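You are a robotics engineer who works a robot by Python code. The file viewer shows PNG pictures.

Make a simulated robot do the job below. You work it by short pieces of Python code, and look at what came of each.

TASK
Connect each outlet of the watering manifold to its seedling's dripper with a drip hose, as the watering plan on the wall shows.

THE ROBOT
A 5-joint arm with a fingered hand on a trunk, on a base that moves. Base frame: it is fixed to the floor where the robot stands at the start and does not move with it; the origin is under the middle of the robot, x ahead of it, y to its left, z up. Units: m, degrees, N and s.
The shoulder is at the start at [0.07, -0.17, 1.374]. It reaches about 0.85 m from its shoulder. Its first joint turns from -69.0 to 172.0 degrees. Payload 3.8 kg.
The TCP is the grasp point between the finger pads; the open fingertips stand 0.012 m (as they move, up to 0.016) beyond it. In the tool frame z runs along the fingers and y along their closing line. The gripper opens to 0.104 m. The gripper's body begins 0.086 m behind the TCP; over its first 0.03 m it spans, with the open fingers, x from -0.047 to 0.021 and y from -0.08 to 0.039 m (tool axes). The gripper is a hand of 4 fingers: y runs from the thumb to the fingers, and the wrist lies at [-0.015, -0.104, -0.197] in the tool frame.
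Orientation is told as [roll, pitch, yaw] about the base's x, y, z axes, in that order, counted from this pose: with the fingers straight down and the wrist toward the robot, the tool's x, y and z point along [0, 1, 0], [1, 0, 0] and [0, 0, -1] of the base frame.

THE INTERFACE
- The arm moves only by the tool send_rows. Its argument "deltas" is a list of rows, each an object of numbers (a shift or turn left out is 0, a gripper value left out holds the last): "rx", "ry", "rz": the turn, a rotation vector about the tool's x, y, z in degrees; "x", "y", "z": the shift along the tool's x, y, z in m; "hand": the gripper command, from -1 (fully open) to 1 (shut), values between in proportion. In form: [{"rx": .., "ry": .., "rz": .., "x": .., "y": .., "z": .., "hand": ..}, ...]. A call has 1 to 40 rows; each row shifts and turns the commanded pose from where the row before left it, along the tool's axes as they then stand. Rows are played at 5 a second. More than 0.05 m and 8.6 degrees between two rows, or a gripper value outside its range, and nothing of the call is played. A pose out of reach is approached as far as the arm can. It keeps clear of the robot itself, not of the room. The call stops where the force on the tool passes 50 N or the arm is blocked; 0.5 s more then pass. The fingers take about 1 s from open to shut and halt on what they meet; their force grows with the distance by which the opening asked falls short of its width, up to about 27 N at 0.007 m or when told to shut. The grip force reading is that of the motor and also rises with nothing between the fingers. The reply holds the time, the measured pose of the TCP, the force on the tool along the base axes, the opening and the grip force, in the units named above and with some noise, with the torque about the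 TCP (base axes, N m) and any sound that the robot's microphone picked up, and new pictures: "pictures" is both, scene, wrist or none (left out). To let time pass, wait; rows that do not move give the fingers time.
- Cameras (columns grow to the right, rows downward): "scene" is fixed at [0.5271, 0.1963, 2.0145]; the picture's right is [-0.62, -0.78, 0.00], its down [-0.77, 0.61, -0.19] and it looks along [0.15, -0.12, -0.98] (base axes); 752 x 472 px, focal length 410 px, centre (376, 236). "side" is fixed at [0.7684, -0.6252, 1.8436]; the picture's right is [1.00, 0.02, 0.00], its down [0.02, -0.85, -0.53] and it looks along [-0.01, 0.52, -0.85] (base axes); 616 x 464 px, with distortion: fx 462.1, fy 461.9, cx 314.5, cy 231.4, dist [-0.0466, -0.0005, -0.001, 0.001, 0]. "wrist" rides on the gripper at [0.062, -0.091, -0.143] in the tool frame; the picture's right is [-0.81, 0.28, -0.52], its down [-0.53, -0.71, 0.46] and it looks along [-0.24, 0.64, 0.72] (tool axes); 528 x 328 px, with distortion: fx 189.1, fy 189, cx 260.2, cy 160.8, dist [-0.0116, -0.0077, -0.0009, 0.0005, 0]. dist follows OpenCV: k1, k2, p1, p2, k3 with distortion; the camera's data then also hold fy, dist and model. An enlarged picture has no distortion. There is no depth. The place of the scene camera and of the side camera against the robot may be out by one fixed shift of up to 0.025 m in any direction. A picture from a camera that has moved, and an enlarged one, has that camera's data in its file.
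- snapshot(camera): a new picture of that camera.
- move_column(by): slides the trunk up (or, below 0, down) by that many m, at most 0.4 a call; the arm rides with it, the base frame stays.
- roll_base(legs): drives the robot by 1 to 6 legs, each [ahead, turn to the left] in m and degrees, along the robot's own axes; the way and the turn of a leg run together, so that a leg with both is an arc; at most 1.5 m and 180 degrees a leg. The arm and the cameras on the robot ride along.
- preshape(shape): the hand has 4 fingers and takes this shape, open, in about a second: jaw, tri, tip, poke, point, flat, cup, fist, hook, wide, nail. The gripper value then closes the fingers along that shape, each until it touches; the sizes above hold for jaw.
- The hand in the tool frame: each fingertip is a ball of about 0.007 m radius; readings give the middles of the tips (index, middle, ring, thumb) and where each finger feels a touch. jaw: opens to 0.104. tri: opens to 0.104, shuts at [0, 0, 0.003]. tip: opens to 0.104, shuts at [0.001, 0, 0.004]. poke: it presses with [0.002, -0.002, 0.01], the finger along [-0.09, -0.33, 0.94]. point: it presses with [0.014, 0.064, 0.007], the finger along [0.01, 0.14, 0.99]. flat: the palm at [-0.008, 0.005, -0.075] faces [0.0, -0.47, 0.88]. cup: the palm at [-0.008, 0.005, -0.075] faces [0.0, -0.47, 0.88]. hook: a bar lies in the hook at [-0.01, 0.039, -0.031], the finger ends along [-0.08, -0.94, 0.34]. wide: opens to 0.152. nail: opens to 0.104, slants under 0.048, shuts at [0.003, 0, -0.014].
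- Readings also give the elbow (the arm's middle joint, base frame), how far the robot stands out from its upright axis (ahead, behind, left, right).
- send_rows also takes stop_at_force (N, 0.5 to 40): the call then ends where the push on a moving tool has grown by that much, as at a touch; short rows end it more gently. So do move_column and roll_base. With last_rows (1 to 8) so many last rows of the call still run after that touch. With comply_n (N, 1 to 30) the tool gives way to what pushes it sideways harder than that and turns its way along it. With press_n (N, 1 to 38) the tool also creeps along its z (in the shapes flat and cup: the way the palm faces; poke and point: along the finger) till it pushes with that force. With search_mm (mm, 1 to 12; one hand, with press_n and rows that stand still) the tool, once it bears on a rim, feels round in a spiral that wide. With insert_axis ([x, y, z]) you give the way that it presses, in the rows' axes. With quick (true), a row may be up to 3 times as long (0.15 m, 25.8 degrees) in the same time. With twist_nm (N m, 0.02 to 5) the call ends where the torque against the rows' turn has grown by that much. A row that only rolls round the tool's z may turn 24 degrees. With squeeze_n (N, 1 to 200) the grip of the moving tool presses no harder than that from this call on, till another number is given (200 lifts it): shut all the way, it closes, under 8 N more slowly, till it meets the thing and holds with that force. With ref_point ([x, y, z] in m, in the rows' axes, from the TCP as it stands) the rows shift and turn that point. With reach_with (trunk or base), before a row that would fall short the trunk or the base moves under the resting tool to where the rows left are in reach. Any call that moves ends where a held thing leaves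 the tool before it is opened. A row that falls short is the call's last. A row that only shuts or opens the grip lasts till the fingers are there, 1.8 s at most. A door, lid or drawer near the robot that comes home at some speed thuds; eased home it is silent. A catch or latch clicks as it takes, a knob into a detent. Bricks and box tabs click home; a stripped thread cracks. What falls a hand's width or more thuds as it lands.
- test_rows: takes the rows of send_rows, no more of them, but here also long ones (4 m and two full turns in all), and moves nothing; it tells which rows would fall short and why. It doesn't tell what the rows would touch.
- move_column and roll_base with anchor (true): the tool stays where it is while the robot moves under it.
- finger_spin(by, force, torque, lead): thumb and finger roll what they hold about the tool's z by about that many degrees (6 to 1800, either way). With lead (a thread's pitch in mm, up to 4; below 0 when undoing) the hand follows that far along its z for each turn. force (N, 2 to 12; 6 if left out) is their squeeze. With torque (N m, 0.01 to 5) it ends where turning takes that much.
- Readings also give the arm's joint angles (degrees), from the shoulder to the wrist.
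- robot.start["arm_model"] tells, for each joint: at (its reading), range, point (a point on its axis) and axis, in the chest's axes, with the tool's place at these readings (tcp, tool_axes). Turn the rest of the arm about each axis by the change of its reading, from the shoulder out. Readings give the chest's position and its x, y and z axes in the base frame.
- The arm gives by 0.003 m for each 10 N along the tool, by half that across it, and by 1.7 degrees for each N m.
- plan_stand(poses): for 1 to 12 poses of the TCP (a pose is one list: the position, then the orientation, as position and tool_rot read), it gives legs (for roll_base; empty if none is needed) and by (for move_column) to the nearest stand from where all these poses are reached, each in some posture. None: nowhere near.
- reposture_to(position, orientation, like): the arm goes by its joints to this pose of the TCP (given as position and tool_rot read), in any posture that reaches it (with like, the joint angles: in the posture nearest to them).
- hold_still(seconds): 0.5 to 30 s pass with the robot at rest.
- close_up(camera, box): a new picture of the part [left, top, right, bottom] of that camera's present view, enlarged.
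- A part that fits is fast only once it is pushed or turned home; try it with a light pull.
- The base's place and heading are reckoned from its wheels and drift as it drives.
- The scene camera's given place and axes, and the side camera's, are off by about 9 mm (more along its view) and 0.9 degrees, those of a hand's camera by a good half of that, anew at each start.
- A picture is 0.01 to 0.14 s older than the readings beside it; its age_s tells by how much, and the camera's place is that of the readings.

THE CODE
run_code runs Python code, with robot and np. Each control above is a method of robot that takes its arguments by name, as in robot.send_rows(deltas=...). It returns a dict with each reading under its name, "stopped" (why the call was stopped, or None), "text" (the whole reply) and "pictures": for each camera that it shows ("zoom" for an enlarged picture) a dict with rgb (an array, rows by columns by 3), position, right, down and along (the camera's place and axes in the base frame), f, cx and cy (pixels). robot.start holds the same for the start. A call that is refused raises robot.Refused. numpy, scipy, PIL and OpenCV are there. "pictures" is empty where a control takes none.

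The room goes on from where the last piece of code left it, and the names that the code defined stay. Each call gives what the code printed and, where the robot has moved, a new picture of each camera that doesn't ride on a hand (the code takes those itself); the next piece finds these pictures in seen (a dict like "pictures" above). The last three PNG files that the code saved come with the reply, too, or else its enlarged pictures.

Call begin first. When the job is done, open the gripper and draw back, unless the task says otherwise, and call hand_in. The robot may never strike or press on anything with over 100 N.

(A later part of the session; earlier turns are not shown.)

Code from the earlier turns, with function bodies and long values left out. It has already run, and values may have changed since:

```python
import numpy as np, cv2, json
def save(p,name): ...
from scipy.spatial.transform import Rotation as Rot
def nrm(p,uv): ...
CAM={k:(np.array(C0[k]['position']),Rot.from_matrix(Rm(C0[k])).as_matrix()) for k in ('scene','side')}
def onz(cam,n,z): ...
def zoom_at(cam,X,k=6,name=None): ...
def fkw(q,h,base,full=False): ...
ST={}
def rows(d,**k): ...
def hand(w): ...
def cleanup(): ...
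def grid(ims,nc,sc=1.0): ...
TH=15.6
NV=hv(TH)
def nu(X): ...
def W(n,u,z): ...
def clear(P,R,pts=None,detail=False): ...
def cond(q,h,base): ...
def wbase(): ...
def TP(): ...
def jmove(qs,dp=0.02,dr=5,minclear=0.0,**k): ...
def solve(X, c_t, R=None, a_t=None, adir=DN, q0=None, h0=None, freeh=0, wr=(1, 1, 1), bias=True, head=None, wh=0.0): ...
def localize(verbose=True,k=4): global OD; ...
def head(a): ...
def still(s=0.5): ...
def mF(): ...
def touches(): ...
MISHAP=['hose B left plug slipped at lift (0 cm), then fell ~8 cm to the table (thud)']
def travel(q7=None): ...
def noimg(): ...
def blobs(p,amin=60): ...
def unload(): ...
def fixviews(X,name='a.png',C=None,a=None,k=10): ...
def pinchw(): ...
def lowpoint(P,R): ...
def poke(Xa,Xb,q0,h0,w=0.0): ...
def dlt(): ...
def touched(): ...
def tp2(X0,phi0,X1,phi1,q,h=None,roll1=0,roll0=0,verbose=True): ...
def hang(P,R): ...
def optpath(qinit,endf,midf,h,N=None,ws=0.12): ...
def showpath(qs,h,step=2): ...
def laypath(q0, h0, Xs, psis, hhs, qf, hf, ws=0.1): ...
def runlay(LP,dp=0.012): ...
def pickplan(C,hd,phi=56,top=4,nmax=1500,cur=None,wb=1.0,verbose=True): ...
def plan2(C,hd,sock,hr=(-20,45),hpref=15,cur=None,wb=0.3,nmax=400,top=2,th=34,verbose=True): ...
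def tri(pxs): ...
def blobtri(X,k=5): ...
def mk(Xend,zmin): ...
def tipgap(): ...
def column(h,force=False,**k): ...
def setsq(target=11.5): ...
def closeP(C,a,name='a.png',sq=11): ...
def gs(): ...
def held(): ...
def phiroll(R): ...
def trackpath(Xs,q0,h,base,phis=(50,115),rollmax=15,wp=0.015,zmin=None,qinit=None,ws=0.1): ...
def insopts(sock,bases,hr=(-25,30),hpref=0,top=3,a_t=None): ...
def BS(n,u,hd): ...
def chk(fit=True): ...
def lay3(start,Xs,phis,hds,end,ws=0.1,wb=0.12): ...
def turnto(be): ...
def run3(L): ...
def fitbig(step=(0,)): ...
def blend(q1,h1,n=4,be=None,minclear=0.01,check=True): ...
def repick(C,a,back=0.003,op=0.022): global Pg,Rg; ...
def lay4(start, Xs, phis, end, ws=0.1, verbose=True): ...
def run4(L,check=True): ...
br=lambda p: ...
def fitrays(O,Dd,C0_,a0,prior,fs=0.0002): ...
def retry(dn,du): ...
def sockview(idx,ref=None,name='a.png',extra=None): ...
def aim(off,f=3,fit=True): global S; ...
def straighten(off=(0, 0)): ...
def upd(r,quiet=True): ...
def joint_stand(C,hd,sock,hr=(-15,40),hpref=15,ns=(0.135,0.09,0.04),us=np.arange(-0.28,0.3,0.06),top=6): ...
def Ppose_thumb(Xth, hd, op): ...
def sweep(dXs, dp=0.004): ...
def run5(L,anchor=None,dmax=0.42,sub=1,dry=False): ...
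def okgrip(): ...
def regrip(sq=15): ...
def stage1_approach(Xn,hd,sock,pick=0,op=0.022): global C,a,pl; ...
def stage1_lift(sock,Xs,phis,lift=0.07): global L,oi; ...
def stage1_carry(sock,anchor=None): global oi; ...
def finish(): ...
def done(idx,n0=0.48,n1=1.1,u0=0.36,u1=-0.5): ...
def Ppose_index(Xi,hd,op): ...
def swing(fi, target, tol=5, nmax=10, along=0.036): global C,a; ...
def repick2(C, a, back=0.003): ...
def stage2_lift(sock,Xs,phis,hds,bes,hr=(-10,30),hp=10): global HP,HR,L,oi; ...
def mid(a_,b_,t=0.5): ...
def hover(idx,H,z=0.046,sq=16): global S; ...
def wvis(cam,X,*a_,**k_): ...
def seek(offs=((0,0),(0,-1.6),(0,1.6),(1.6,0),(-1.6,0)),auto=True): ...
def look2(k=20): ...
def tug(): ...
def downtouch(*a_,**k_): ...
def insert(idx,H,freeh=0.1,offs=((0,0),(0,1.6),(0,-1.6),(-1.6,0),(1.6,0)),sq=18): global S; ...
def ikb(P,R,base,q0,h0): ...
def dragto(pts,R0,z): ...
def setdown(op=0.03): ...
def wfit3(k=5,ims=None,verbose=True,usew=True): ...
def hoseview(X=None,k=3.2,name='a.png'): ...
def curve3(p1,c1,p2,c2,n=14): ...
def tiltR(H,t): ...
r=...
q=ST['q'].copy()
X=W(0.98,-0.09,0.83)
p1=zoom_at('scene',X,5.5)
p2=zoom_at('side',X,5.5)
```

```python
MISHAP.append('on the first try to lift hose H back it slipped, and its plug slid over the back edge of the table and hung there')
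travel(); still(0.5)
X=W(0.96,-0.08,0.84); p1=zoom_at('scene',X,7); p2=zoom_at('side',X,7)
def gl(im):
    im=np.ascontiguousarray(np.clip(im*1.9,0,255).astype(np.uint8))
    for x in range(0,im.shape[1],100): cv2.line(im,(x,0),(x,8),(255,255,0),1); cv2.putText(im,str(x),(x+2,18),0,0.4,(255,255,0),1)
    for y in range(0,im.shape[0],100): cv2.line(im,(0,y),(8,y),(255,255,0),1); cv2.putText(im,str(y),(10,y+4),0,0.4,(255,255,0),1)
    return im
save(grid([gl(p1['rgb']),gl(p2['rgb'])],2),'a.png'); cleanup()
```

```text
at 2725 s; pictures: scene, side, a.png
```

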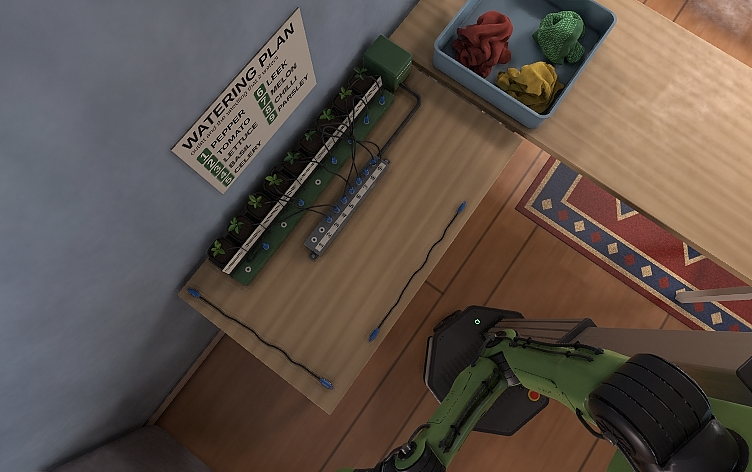

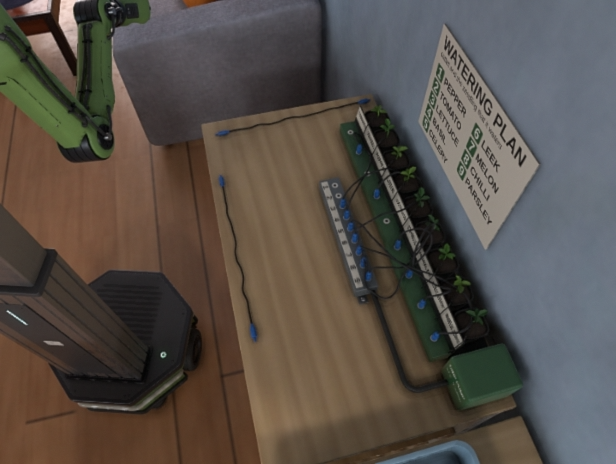

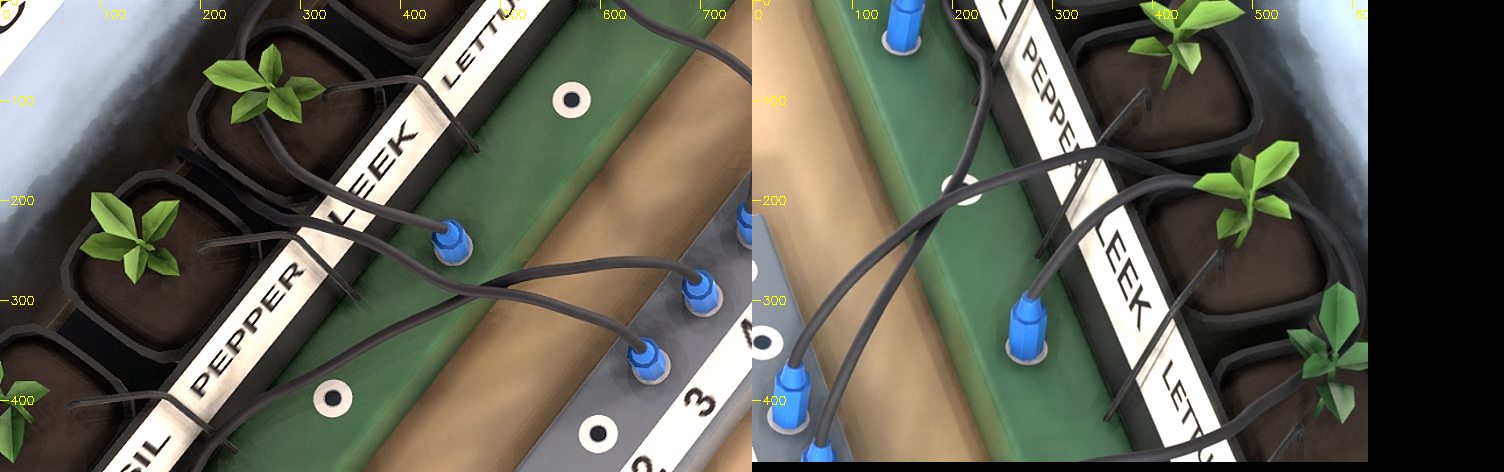

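```python
HH=curve3(p1,[(645,345),(620,322),(570,304),(520,295),(470,289),(440,280),(400,259),(350,233),(300,220),(260,207),(225,180)],p2,[(x-752,y) for x,y in [(793,365),(800,325),(830,282),(880,243),(930,212),(980,187),(1030,168),(1080,154),(1110,152),(1150,165),(1185,177)]],n=16)
print('E'); EE=curve3(p1,[(447,227),(400,215),(350,199),(310,181),(280,160),(262,130)],p2,[(x-752,y) for x,y in [(1030,295),(1042,268),(1075,232),(1120,198),(1160,182),(1195,183)]],n=7)
noimg()
```

```text
0 0 [ 0.84  -0.111  0.832] miss 0.7
1 48 [ 0.846 -0.109  0.863] miss 0.0
2 79 [ 0.856 -0.105  0.873] miss 0.0
3 106 [ 0.867 -0.1    0.876] miss 0.2
4 130 [ 0.879 -0.094  0.876] miss 0.1
5 153 [ 0.89  -0.088  0.875] miss 0.1
6 176 [ 0.902 -0.082  0.873] miss 0.0
7 200 [ 0.914 -0.078  0.872] miss 0.1
8 226 [ 0.926 -0.075  0.873] miss 0.1
9 252 [ 0.939 -0.074  0.875] miss 0.1
10 278 [ 0.951 -0.072  0.875] miss 0.0
11 303 [ 0.965 -0.069  0.873] miss 0.2
12 326 [ 0.979 -0.065  0.866] miss 0.1
13 354 [ 0.996 -0.061  0.853] miss 0.1
14 387 [ 1.015 -0.06   0.837] miss 0.2
15 399 [ 1.029 -0.062  0.837] miss 8.4
E
0 0 [ 0.94  -0.102  0.833] miss 0.8
1 83 [ 0.951 -0.095  0.845] miss 0.0
2 155 [ 0.963 -0.089  0.851] miss 0.1
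3 225 [ 0.977 -0.084  0.856] miss 0.0
4 294 [ 0.991 -0.08   0.858] miss 0.0
5 366 [ 1.007 -0.08   0.858] miss 0.1
6 399 [ 1.02  -0.085  0.864] miss 8.2
at 2725 s; pictures: z.png
```

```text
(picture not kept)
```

```python
Xh=W(0.962,-0.0695,0.8735); HP_t=np.array([0.002,0.002,-0.007])
b=wbase(); Rr=tiltR(14,15); Pr=Xh-Rr@HP_t
for be in (62,66,70,74,78):
    q,h,e=ikb(Pr,Rr,(b[0],b[1],TH+be),np.array([47,63,11,-65,98.]),1.2); P1,R1,pts,_=fkw(q,h,(b[0],b[1],TH+be),True); print(be,q.round(),round(h,3),round(e,2),clear(P1,R1,pts,True),round(cond(q,h,(b[0],b[1],TH+be)),2))
print(b[2]-TH)
q,h,e=ikb(Pr,Rr,b,np.array([47,63,11,-65,98.]),1.2); q_=q; h_=h
way=[((0.93,-0.065,0.922),16,12),((0.875,-0.055,0.947),25,8),((0.815,-0.045,0.94),38,2),((0.765,-0.045,0.90),50,-5),((0.725,-0.05,0.855),60,-12)]
for X_,H,t in way:
    R_=tiltR(H,t); q_,h_,P,R=solve(W(*X_),HP_t,R=R_,q0=q_,h0=h_,freeh=0.1,wr=(0.3,0.3,0.3)); print(X_,q_.round(),round(h_,3),np.degrees(Rot.from_matrix(R_.T@R).as_rotvec()).round(1),'clear %.3f'%clear(*fkw(q_,h_,b,True)[:3]))
noimg()
```

```text
62 [ 54.  58.  31. -71.  95.] 1.111 16.03 (np.float64(-0.004201648376717829), (np.int64(0), np.int64(5))) 0.15
66 [ 52.  62.  29. -72.  96.] 1.105 13.42 (np.float64(-0.003092741374274027), (np.int64(0), np.int64(5))) 0.16
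70 [ 52.  66.  26. -73.  96.] 1.096 11.3 (np.float64(-0.0021896527746761646), (np.int64(0), np.int64(5))) 0.16
74 [ 52.  70.  22. -72.  96.] 1.084 9.82 (np.float64(-0.0015317555292272576), (np.int64(0), np.int64(5))) 0.16
78 [ 52.  75.  18. -71.  95.] 1.069 9.11 (np.float64(-0.0010739752287167587), (np.int64(0), np.int64(5))) 0.16
72.98682348736023
(0.93, -0.065, 0.922) [ 51.  69.  28. -84.  92.] 1.134 [ 0.8  3.  -1.7] clear 0.055
(0.875, -0.055, 0.947) [  55.   74.   51. -111.   76.] 1.027 [-0.1 -0.9  0.5] clear 0.105
(0.815, -0.045, 0.94) [  37.   63.   43. -114.   75.] 1.194 [ -4.2 -21.7  11.5] clear 0.116
(0.765, -0.045, 0.9) [ 13.  42.  29. -62.  95.] 1.48 [-5.2 -3.4  2. ] clear 0.096
(0.725, -0.05, 0.855) [  7.  39.  32. -56.  88.] 1.48 [-1.9 -0.9  0.6] clear 0.076
at 2725 s; pictures: z.png
```

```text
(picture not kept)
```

```python
for t in (22,28,35):
  for H in (8,16):
    Rr=tiltR(H,t); Pr=Xh-Rr@HP_t
    for be in (60,66,73):
        q,h,e=ikb(Pr,Rr,(b[0],b[1],TH+be),np.array([40,60,30,-70,105.]),1.2); P1,R1,pts,_=fkw(q,h,(b[0],b[1],TH+be),True)
        if e<3: print(t,H,be,q.round(),round(h,3),round(e,2),clear(P1,R1,pts,True),round(cond(q,h,(b[0],b[1],TH+be)),2))
noimg()
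```

```text
28 16 73 [ 45.  66.  19. -64. 107.] 1.145 0.0 (np.float64(-0.0015052968119491058), (np.int64(0), np.int64(5))) 0.15
35 8 73 [ 38.  66.  26. -69. 122.] 1.136 0.0 (np.float64(0.00014277903995770815), (np.int64(0), np.int64(5))) 0.21
35 16 66 [ 38.  61.  38. -70. 115.] 1.134 0.0 (np.float64(-0.0015574261870454562), (np.int64(0), np.int64(5))) 0.22
35 16 73 [ 36.  62.  15. -51. 120.] 1.209 0.0 (np.float64(-0.0015573035058249751), (np.int64(0), np.int64(5))) 0.12
at 2725 s; pictures: z.png
```

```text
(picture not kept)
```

```python
Rr=tiltR(9,34); Pr=Xh-Rr@HP_t; b=wbase()
q,h,e=ikb(Pr,Rr,b,np.array([38,66,26,-69,122.]),1.14); print(q.round(),h,e)
rows([{'hand':hand(0.02)},{}],squeeze_n=200); column(1.42)
jmove([q],dp=0.03,dr=7,minclear=0.04); column(h+0.07); still(); localize()
q,h,P,R=solve(Pr,np.zeros(3),R=Rr,q0=q,h0=h,freeh=0.05); jmove([q],dp=0.008,dr=3); still()
upd(robot.move_column(by=float(Pr[2]-TP()[0][2]),stop_at_force=2)); still(); print((nu(TP()[0]-Pr)*1000).round(1),mF()); touches()
fixviews(Xh,'a.png',k=10); cleanup()
```

```text
[ 39.  66.  25. -68. 120.] 1.138873346623003 2.3872284829604954e-05
loc 2 of 2 shift [-0.0014  0.0026 -0.1943] rms 0.25 pose fix [-0.0005  0.001   0.0827] [ 0.0062 -0.002   0.0009] OD [-0.0014  0.0084  2.3777]
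[-0.3  0.6  0.6] [ 0.17 -0.08  0.23]
at 2744 s; pictures: scene, side, a.png
```

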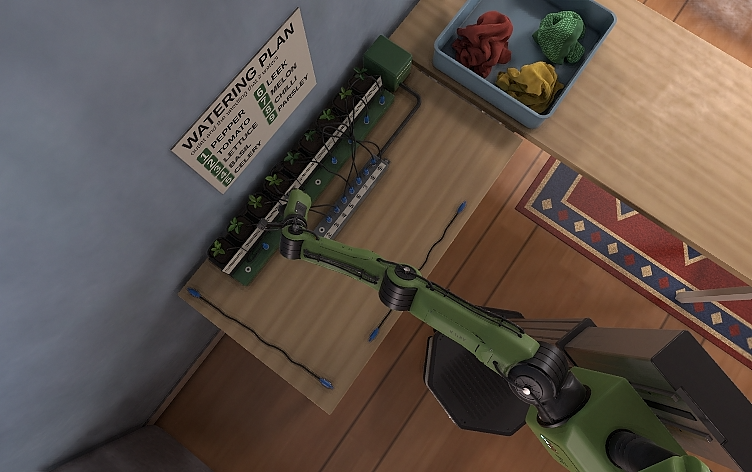

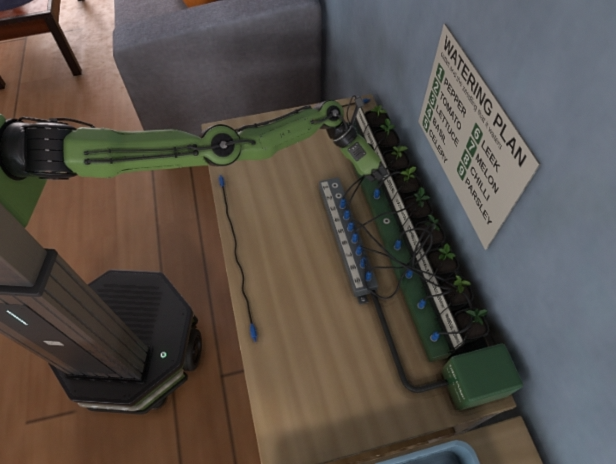

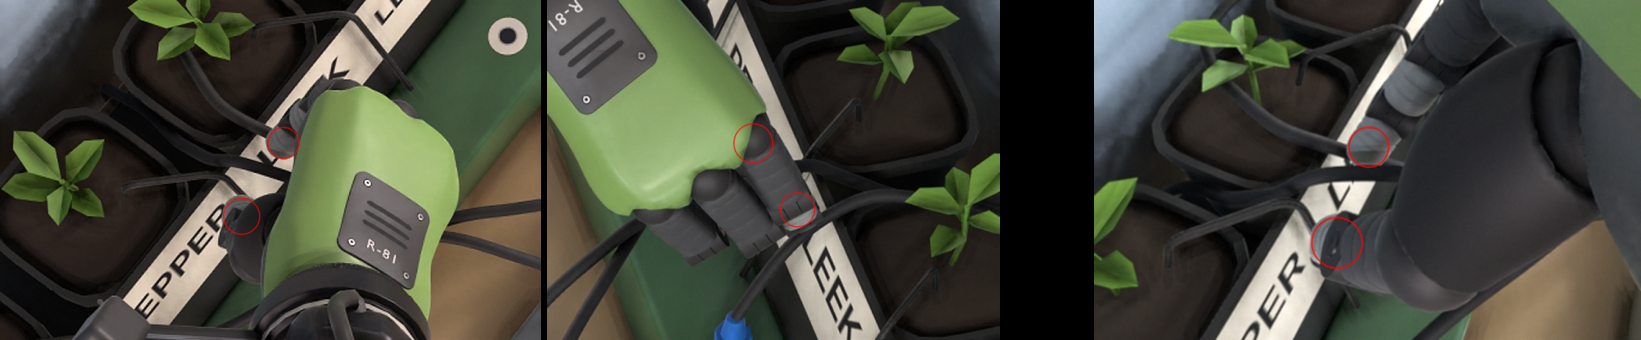

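```python
rows([{'hand':hand(0.01)},{'hand':1.0},{},{}],squeeze_n=5); still(); touches(); print(gs())
def gmove(X,R_,f=3,c_t=None,wr=0.15,minclear=-0.003):
    c_t=HP_t if c_t is None else c_t
    q,h,P,R=solve(X,c_t,R=R_,wr=(wr,wr,wr))
    r=jmove([q],dp=0.008,dr=3,minclear=minclear,stop_at_force=f); still(); P,R=TP()
    print(nu(P+R@c_t).round(3),'phi %.0f roll %.0f'%phiroll(R),'xhead %.0f'%head(R[:,0]),'F',nu(mF()).round(1),gs(),ST['q'].round())
    return np.linalg.norm(P+R@c_t-X)<0.006
for X_,H,t in [((0.945,-0.067,0.90),10,30),((0.915,-0.063,0.93),14,25),((0.875,-0.055,0.947),22,18)]:
    if not gmove(W(*X_),tiltR(H,t)): break
hoseview(W(0.93,-0.07,0.87),k=5)
```

```text
tips d [ 2.  10.8  1.2] w 0.0 g 4.8
[ 0.945 -0.067  0.901] phi -28 roll 1 xhead 9 F [ 0.2  0.1 -0.3] tips d [ 2.  10.8  1.2] w 0.0 g 4.9 [ 41.  67.  30. -79. 114.]
[ 0.916 -0.063  0.93 ] phi -18 roll 3 xhead 9 F [ 0.4 -0.3 -0.4] tips d [ 2.  10.8  1.2] w 0.0 g 5.5 [ 43.  68.  36. -93. 105.]
[ 0.874 -0.056  0.947] phi -5 roll 5 xhead 14 F [ 0.4  0.1 -0.2] tips d [ 2.5 10.7  1.2] w 0.0 g 5.4 [  44.   68.   42. -106.   92.]
at 2754 s; pictures: scene, side, a.png
```

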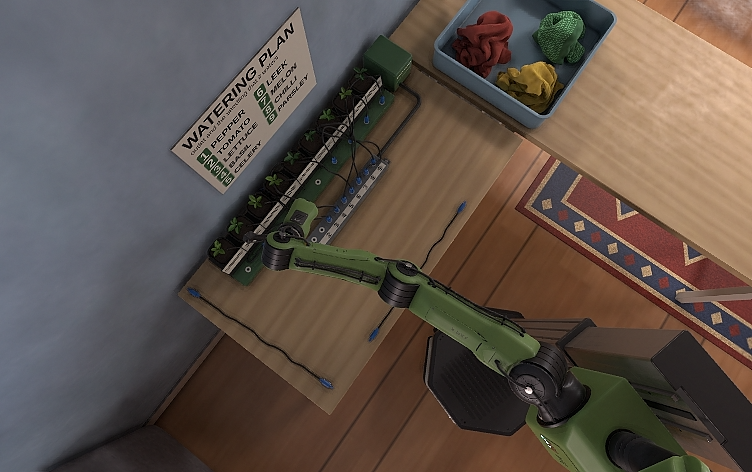

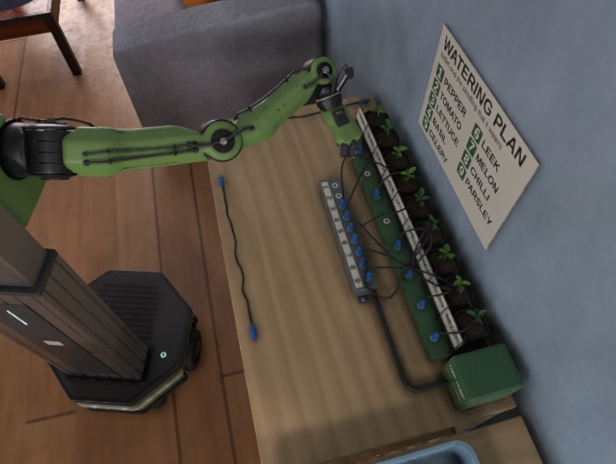

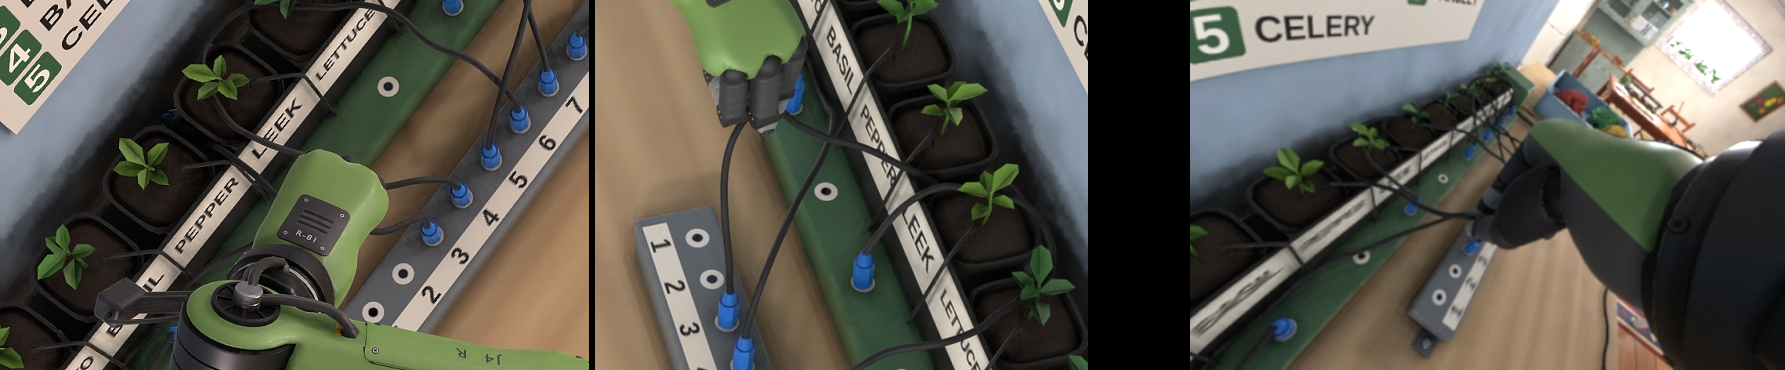

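```python
def gmove2(X,R_,f=3,c_t=None,wr=0.15,freeh=0.35,dhmax=0.02,minclear=0.003):
    c_t=HP_t if c_t is None else c_t
    q1,h1,P,R=solve(X,c_t,R=R_,wr=(wr,wr,wr),freeh=freeh); q0,h0=ST['q'].copy(),ST['h']; P0,R0=TP(); X0=P0+R0@c_t
    n=max(1,int(np.ceil(abs(h1-h0)/dhmax)))
    for k in range(1,n+1):
        t=k/n; h=h0+(h1-h0)*t; Rk=Rot.from_rotvec(Rot.from_matrix(R@R0.T).as_rotvec()*t).as_matrix()@R0
        q,_,_,_=solve(X0+(X-X0)*t,c_t,R=Rk,wr=(wr,wr,wr),h0=h,q0=q0+(q1-q0)*t)
        if h<ST['h']: upd(robot.move_column(by=float(h-ST['h']),stop_at_force=f))
        r=jmove([q],dp=0.008,dr=3,minclear=minclear,stop_at_force=f)
        if r is not None and r.get('stopped'): break
        if h>ST['h']+0.001:
            r=upd(robot.move_column(by=float(h-ST['h']),stop_at_force=f))
            if r.get('stopped'): break
    still(); P,R=TP()
    print(nu(P+R@c_t).round(3),'phi %.0f roll %.0f'%phiroll(R),'xhead %.0f'%head(R[:,0]),'F',nu(mF()).round(1),gs(),ST['q'].round(),round(ST['h'],3))
    return np.linalg.norm(P+R@c_t-X)<0.008
for X_,H,t in [((0.83,-0.048,0.945),30,0),((0.79,-0.045,0.925),40,-8),((0.755,-0.045,0.895),50,-14)]:
    if not gmove2(W(*X_),tiltR(H,t)): break
hoseview(W(0.90,-0.07,0.85),k=4.5)
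```

```text
[ 0.83  -0.048  0.945] phi 14 roll -1 xhead 24 F [ 0.4 -0.1 -0.2] tips d [ 2.5 10.7  1.2] w 0.0 g 5.1 [  48.   67.   39. -114.   72.] 1.151
[ 0.79  -0.044  0.924] phi 30 roll -7 xhead 33 F [ 0.2 -0.1 -0. ] tips d [ 2.5 10.7  1.2] w 0.0 g 5.4 [  47.   63.   30. -114.   62.] 1.191
[ 0.756 -0.046  0.893] phi 31 roll 18 xhead 39 F [ 0.8 -0.3  0.5] tips d [ 1.1 10.4  0.3] w 0.0 g 4.5 [   7.   56.   66. -114.   79.] 1.262
at 2783 s; pictures: scene, side, a.png
```

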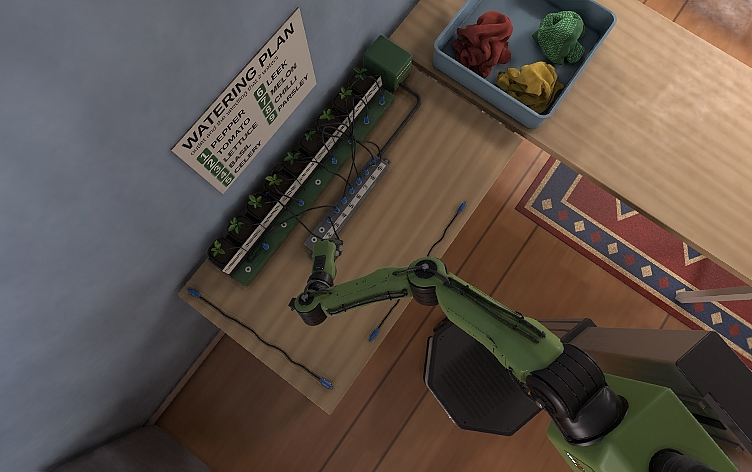

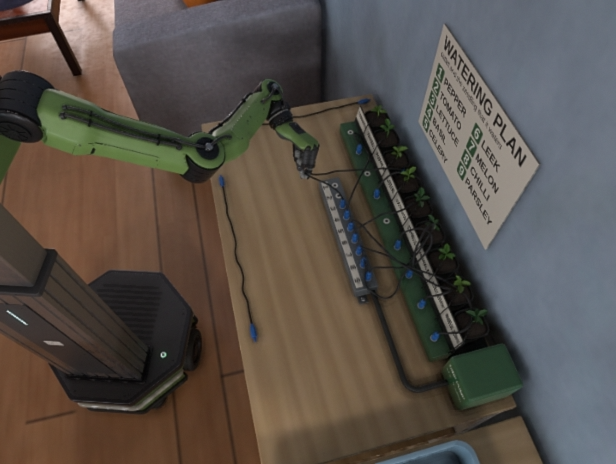

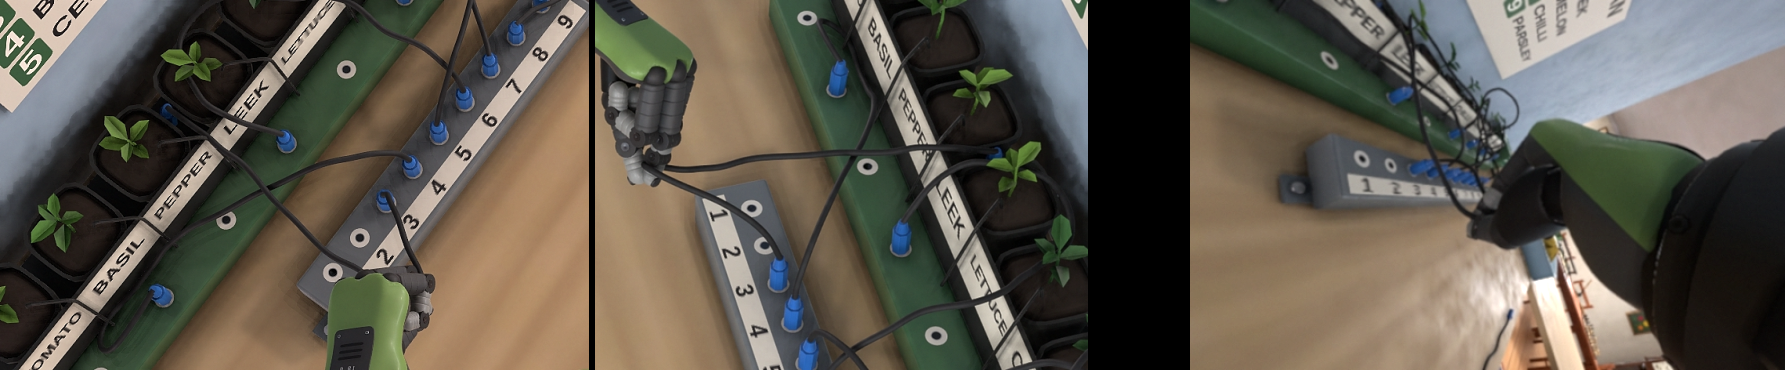

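```python
for X_,H,t in [((0.73,-0.06,0.885),55,-25),((0.712,-0.075,0.875),55,-28),((0.698,-0.085,0.868),55,-30)]:
    if not gmove2(W(*X_),tiltR(H,t),f=2.5): break
hoseview(W(0.87,-0.07,0.85),k=4)
save(grid([np.clip(zoom_at(c,W(0.99,-0.06,0.85),12)['rgb']*2,0,255).astype(np.uint8) for c in CAM],2),'b.png'); cleanup()
```

```text
[ 0.73  -0.059  0.886] phi 38 roll 13 xhead 43 F [ 3.1 -0.3 -0.5] tips d [ 1.1 10.4  0.3] w 0.0 g 4.8 [   5.   52.   64. -113.   73.] 1.292
[ 0.711 -0.076  0.875] phi 40 roll 13 xhead 45 F [ 3.4 -0.4 -1.1] tips d [ 1.1 10.4  0.3] w 0.0 g 4.9 [   0.   50.   65. -110.   76.] 1.32
[ 0.699 -0.084  0.867] phi 39 roll 11 xhead 47 F [ 7.7 -1.1 -2.1] tips d [ 0.5 10.9  1.2] w 0.0 g 4.7 [  -1.   47.   63. -105.   78.] 1.347
at 2801 s; pictures: scene, side, a.png, b.png
```

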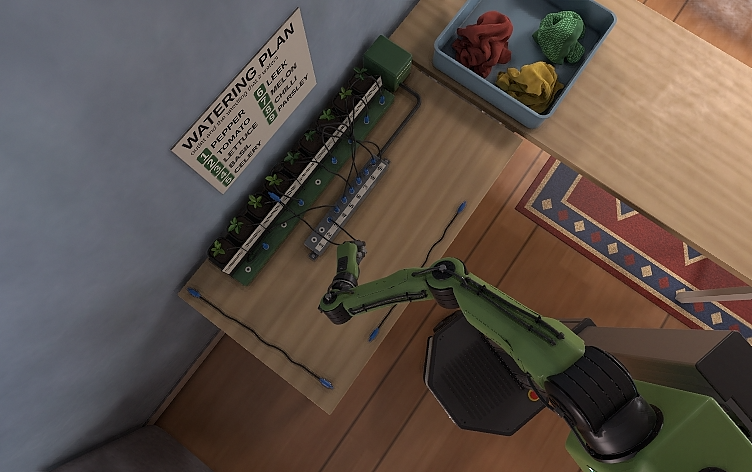

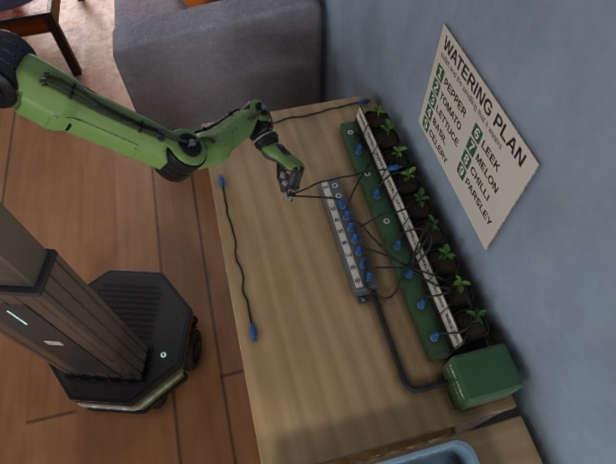

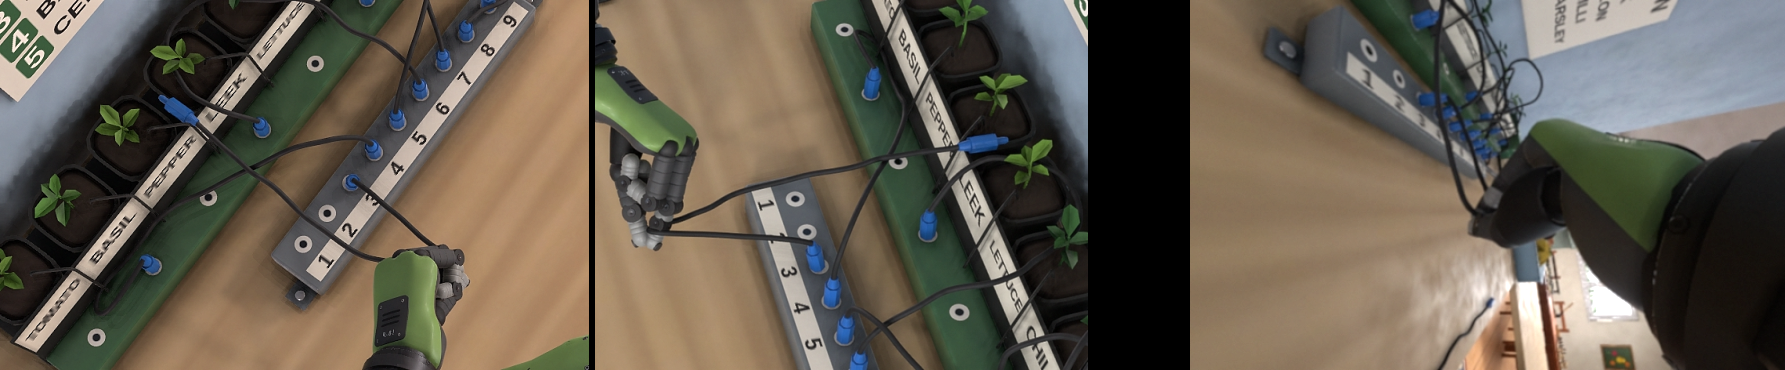

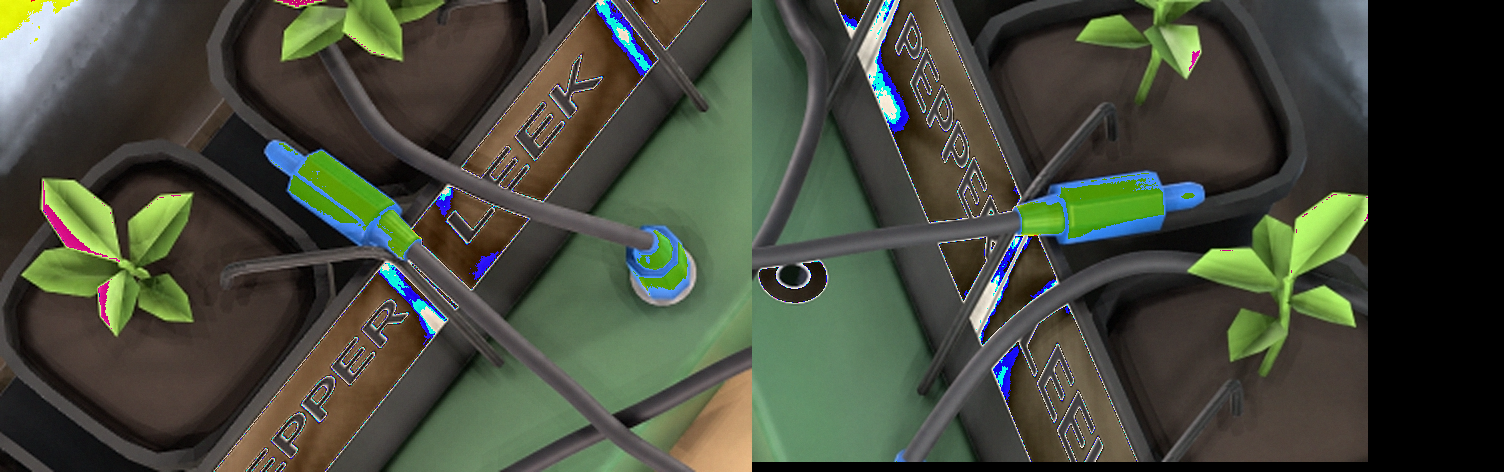

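```python
MISHAP.append('while drawing hose H back, its short side pulled sideways on the plug in outlet 3 with ~8 N (stayed seated)')
def plugat(X):
    out=[]
    p=zoom_at('scene',X,6); bs=[b for b in blobs(p,150)]
    for b_ in bs: out.append(nu(onz('scene',nrm(p,b_['c'])[0],X[2])).round(3))
    return out
gmove2(W(0.713,-0.085,0.866),tiltR(55,-35),f=6)
for H in (68,80,92):
    gmove2(W(0.714,-0.088,0.866),tiltR(H,-42),f=2.5,wr=0.5,freeh=0.15)
hoseview(W(0.87,-0.02,0.85),k=4)
```

```text
[ 0.712 -0.084  0.865] phi 41 roll 6 xhead 50 F [ 0.9 -0.1 -0.1] tips d [-0.4  9.3  1.6] w 0.0 g 5.4 [  7.  46.  49. -99.  71.] 1.361
[ 0.713 -0.088  0.867] phi 42 roll 0 xhead 68 F [ 0.7 -0.1 -0.2] tips d [-0.4  9.3  1.6] w 0.0 g 5.0 [  2.  44.  51. -88.  64.] 1.397
[ 0.714 -0.088  0.866] phi 42 roll 0 xhead 80 F [ 0.6 -0.1 -0.2] tips d [-0.4  9.3  1.6] w 0.0 g 4.8 [ -7.  46.  62. -84.  62.] 1.396
[ 0.714 -0.086  0.869] phi 42 roll 0 xhead 92 F [ 0.7 -0.3  0.5] tips d [-0.4  9.3  1.6] w 0.0 g 4.7 [-17.  49.  74. -81.  61.] 1.388
at 2818 s; pictures: scene, side, a.png
```

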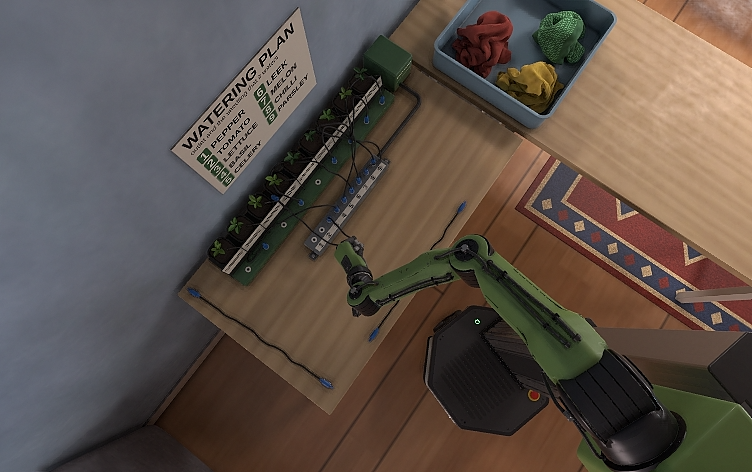

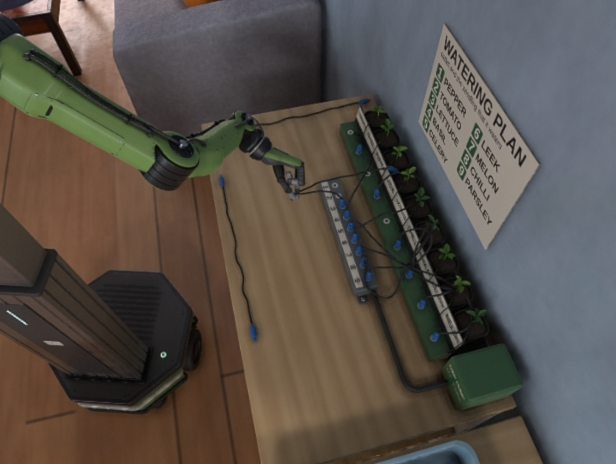

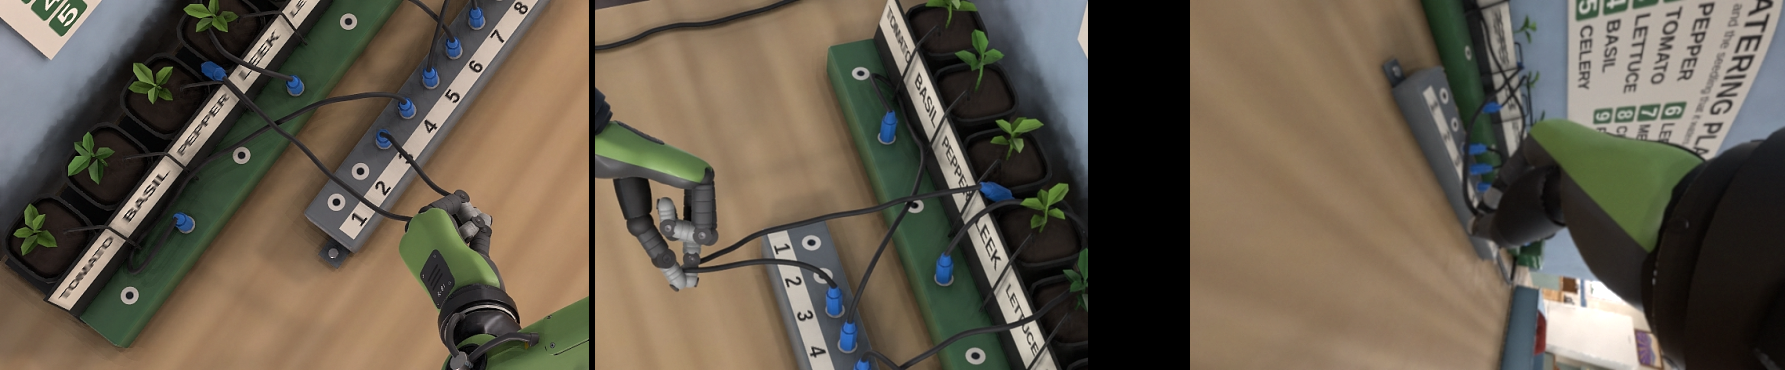

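```python
rows([{'hand':hand(0.008)},{},{}],squeeze_n=200); still(); touches(); print(gs(),nu(mF()).round(1))
R0=TP()[1]; X0=TP()[0]+R0@HP_t
for i in range(1,7):
    ok=gmove(X0-NV*0.007*i,R0,f=3.5,wr=0.3,minclear=0.003); touches()
    if np.linalg.norm(mF())>3.5: break
hoseview(W(0.84,-0.06,0.85),k=4)
```

```text
tips d [-0.2 22.6  1.1] w 8.0 g 0.0 [-0.2  0.2 -0.2]
[ 0.705 -0.088  0.871] phi 43 roll 0 xhead 92 F [ 0.9 -0.3 -0.1] tips d [ 0.5 23.5  1.1] w 10.1 g 0.2 [-18.  49.  75. -82.  61.]
[ 0.7   -0.085  0.869] phi 42 roll 0 xhead 92 F [ 1.5 -0.4 -0.5] tips d [ 0.2 23.9  1.8] w 7.5 g 0.1 [-18.  49.  76. -82.  62.]
[ 0.694 -0.086  0.868] phi 42 roll -0 xhead 92 F [ 3.9 -0.5 -1.1] tips d [ 0.  23.5  2.3] w 7.8 g 0.2 [-19.  48.  78. -84.  62.]
at 2823 s; pictures: scene, side, a.png
```

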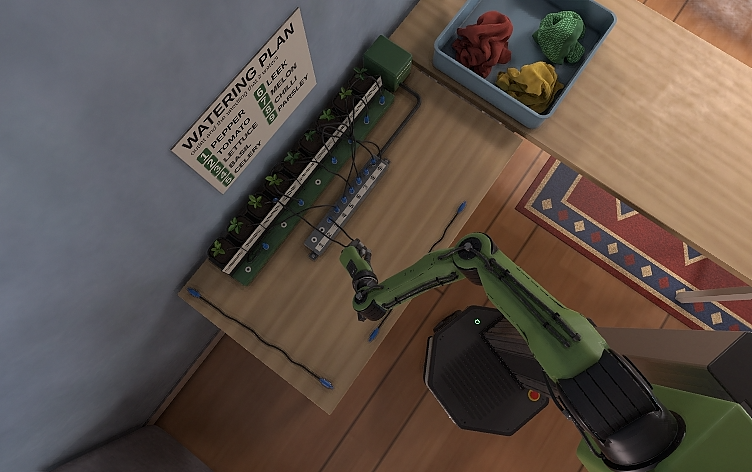

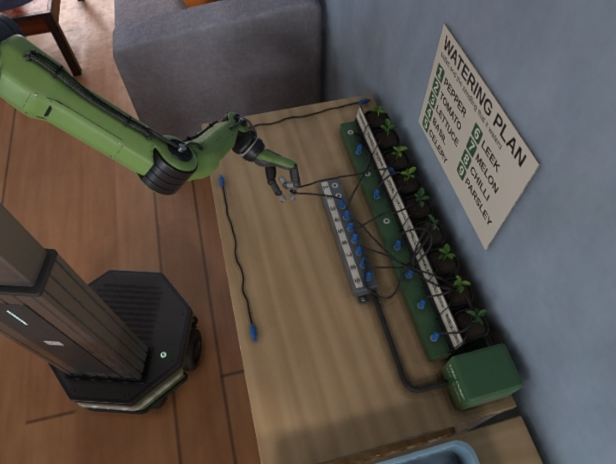

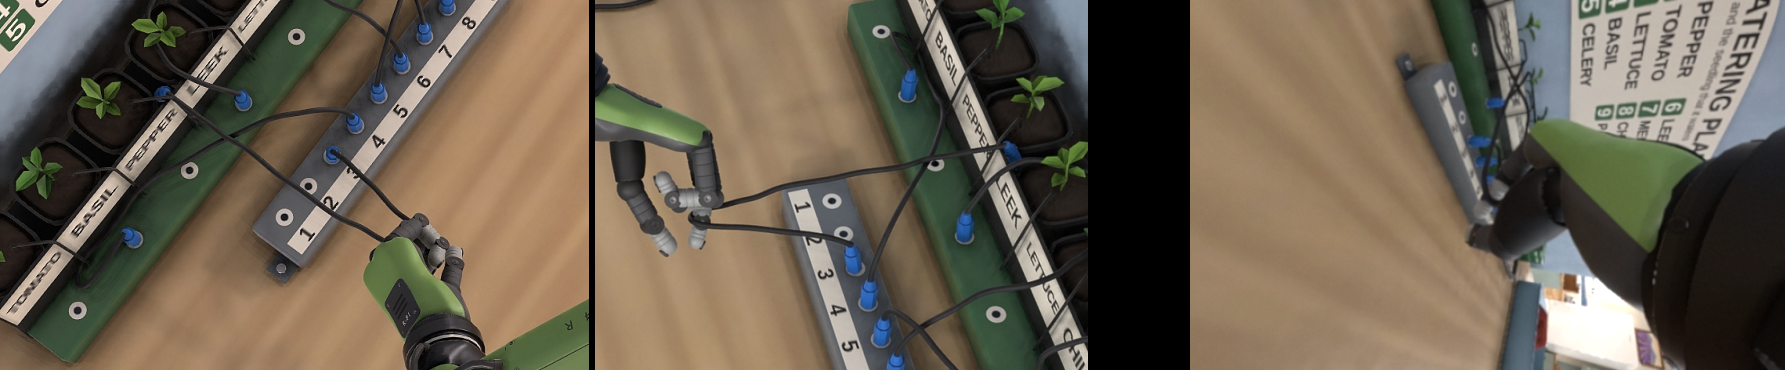

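```python
for d in (0.0,0.012,0.025): gmove(X0+NV*d,R0,f=5,wr=0.3,minclear=0.003)
still(1); hoseview(W(0.84,-0.06,0.85),k=4)
```

```text
[ 0.712 -0.086  0.87 ] phi 42 roll 0 xhead 92 F [ 0.3 -0.   0.2] tips d [ 0.5 23.   1.6] w 8.7 g 0.0 [-17.  49.  74. -81.  60.]
[ 0.726 -0.084  0.87 ] phi 42 roll 0 xhead 92 F [-0.2  0.1 -0. ] tips d [ 0.5 23.   1.6] w 8.7 g 0.1 [-14.  49.  70. -79.  59.]
[ 0.738 -0.086  0.869] phi 42 roll 0 xhead 91 F [-0.2  0.2  0.1] tips d [ 0.5 23.   1.6] w 8.7 g 0.0 [-13.  49.  67. -77.  58.]
at 2829 s; pictures: scene, side, a.png
```

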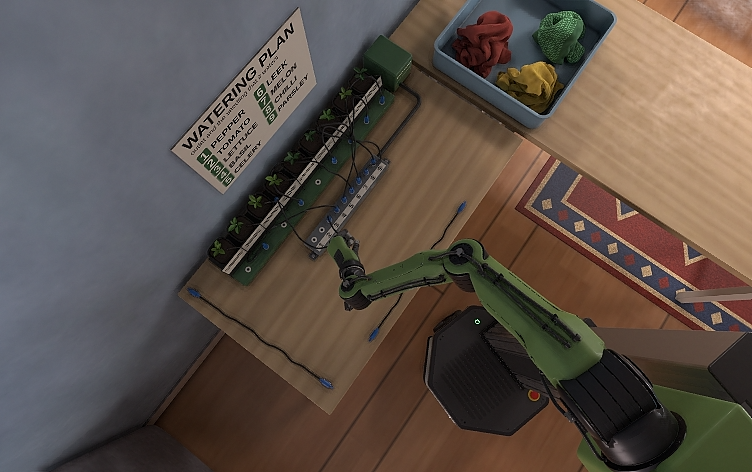

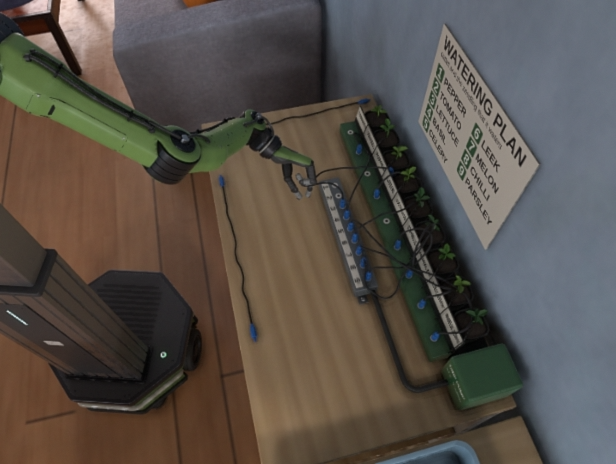

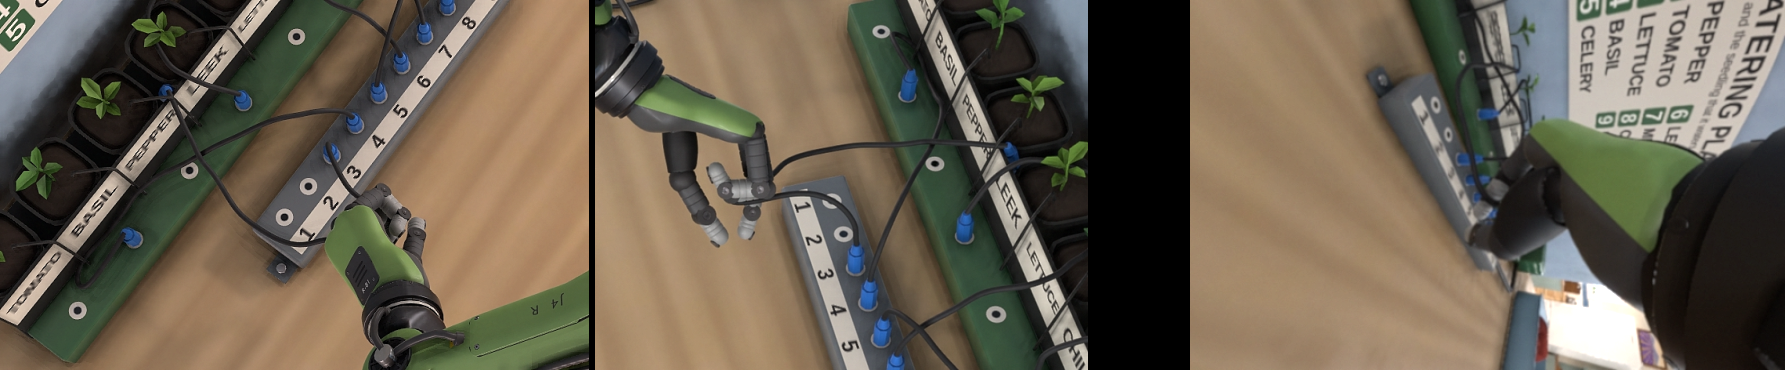

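```python
for X_,H in [((0.755,-0.06,0.875),85),((0.77,-0.03,0.878),75),((0.785,0.0,0.88),63),((0.80,0.025,0.88),52),((0.82,0.05,0.88),42)]:
    ok=gmove2(W(*X_),tiltR(H,-42),f=2,wr=0.3,freeh=0.2)
    if not ok or np.linalg.norm(mF())>2: break
hoseview(W(0.86,-0.02,0.85),k=4)
```

```text
[ 0.755 -0.061  0.878] phi 42 roll -0 xhead 85 F [-0.2  0.2 -0.1] tips d [ 0.5 23.   1.6] w 9.0 g 0.1 [ -2.  49.  60. -81.  54.] 1.377
[ 0.77  -0.03   0.878] phi 40 roll -1 xhead 76 F [-0.1  0.2  0.3] tips d [ 0.5 23.   1.6] w 9.3 g 0.0 [ 10.  50.  54. -89.  52.] 1.334
[0.786 0.001 0.88 ] phi 37 roll -2 xhead 67 F [ 0.  -0.2  0.3] tips d [ 0.5 23.   1.6] w 9.3 g 0.0 [ 23.  52.  49. -99.  51.] 1.265
[0.8   0.025 0.881] phi 30 roll -4 xhead 60 F [ 0.1 -0.6 -0.5] tips d [ 0.5 23.   1.6] w 8.1 g 0.0 [  34.   55.   46. -104.   52.] 1.205
[0.821 0.049 0.883] phi 21 roll -6 xhead 55 F [ 0.2 -0.6 -0.4] tips d [ 1.2 23.6  1.2] w 8.9 g 0.1 [  43.   55.   40. -101.   57.] 1.182
at 2871 s; pictures: scene, side, a.png
```

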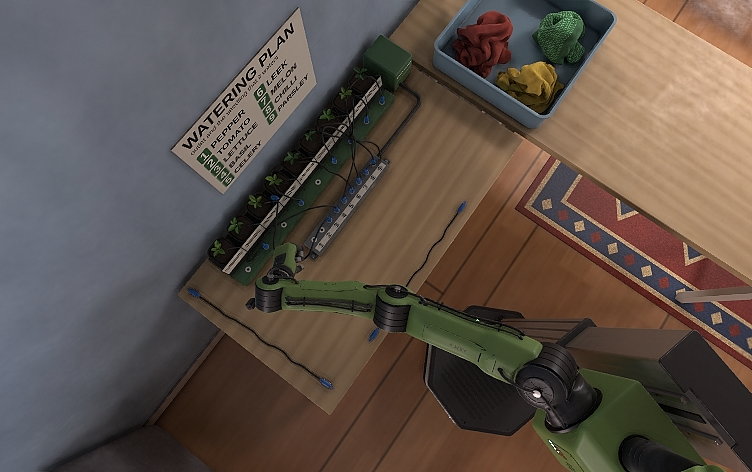

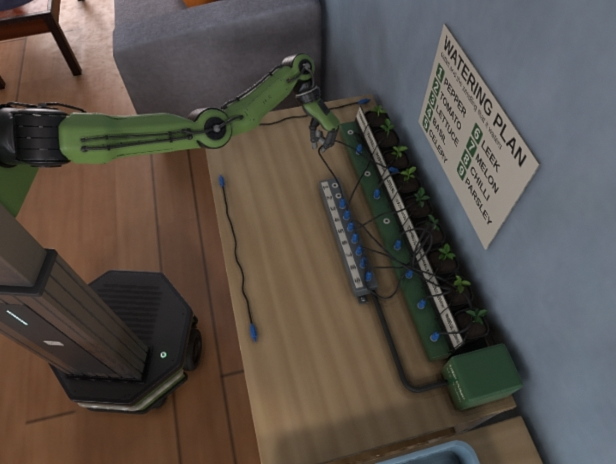

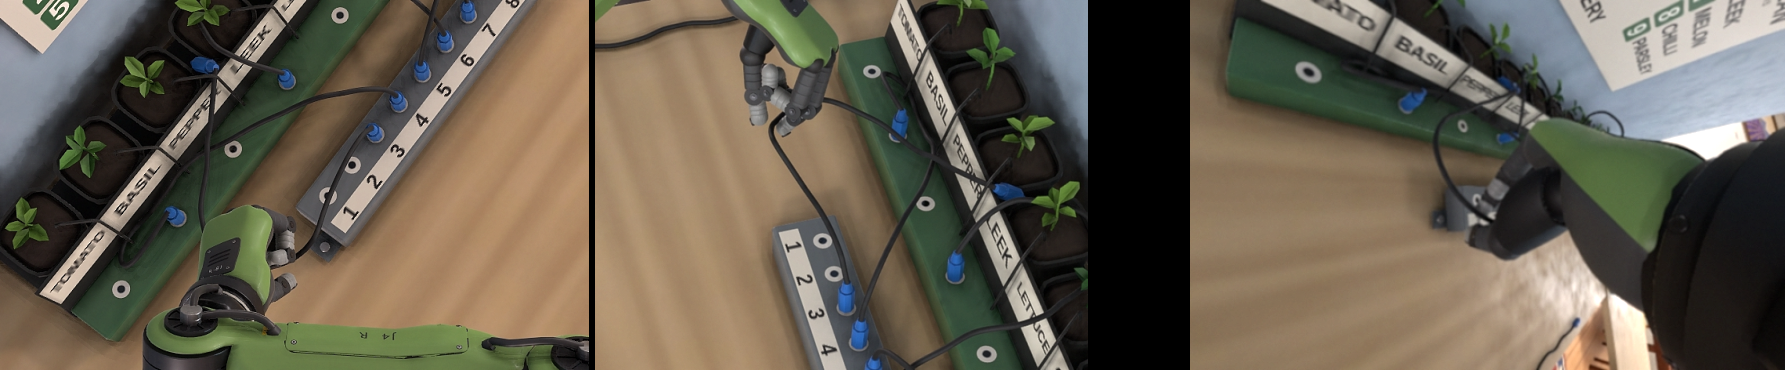

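```python
for X_,H in [((0.826,0.062,0.868),50),((0.834,0.08,0.862),48),((0.842,0.098,0.86),46)]:
    ok=gmove2(W(*X_),tiltR(H,-22),f=2,wr=0.3,freeh=0.2)
    if not ok or np.linalg.norm(mF())>2.5: break
hoseview(W(0.88,0.02,0.85),k=4); fixviews(pinchw(),'b.png',k=9); cleanup()
```

```text
[0.825 0.062 0.868] phi 17 roll -2 xhead 53 F [ 0.5 -0.9 -0.5] tips d [ 0.8 23.9  0.7] w 8.9 g 0.0 [  40.   54.   44. -100.   63.] 1.175
[0.834 0.08  0.861] phi 13 roll -3 xhead 53 F [ 0.4 -1.7 -0.3] tips d [ 0.1 21.7  1. ] w 9.1 g 0.1 [ 44.  54.  41. -96.  63.] 1.165
[0.842 0.096 0.859] phi 9 roll -4 xhead 53 F [-0.  -2.1 -0.2] tips d [ 0.5 23.3  0.9] w 8.9 g 0.1 [ 46.  53.  40. -94.  65.] 1.159
at 2880 s; pictures: scene, side, a.png, b.png
```

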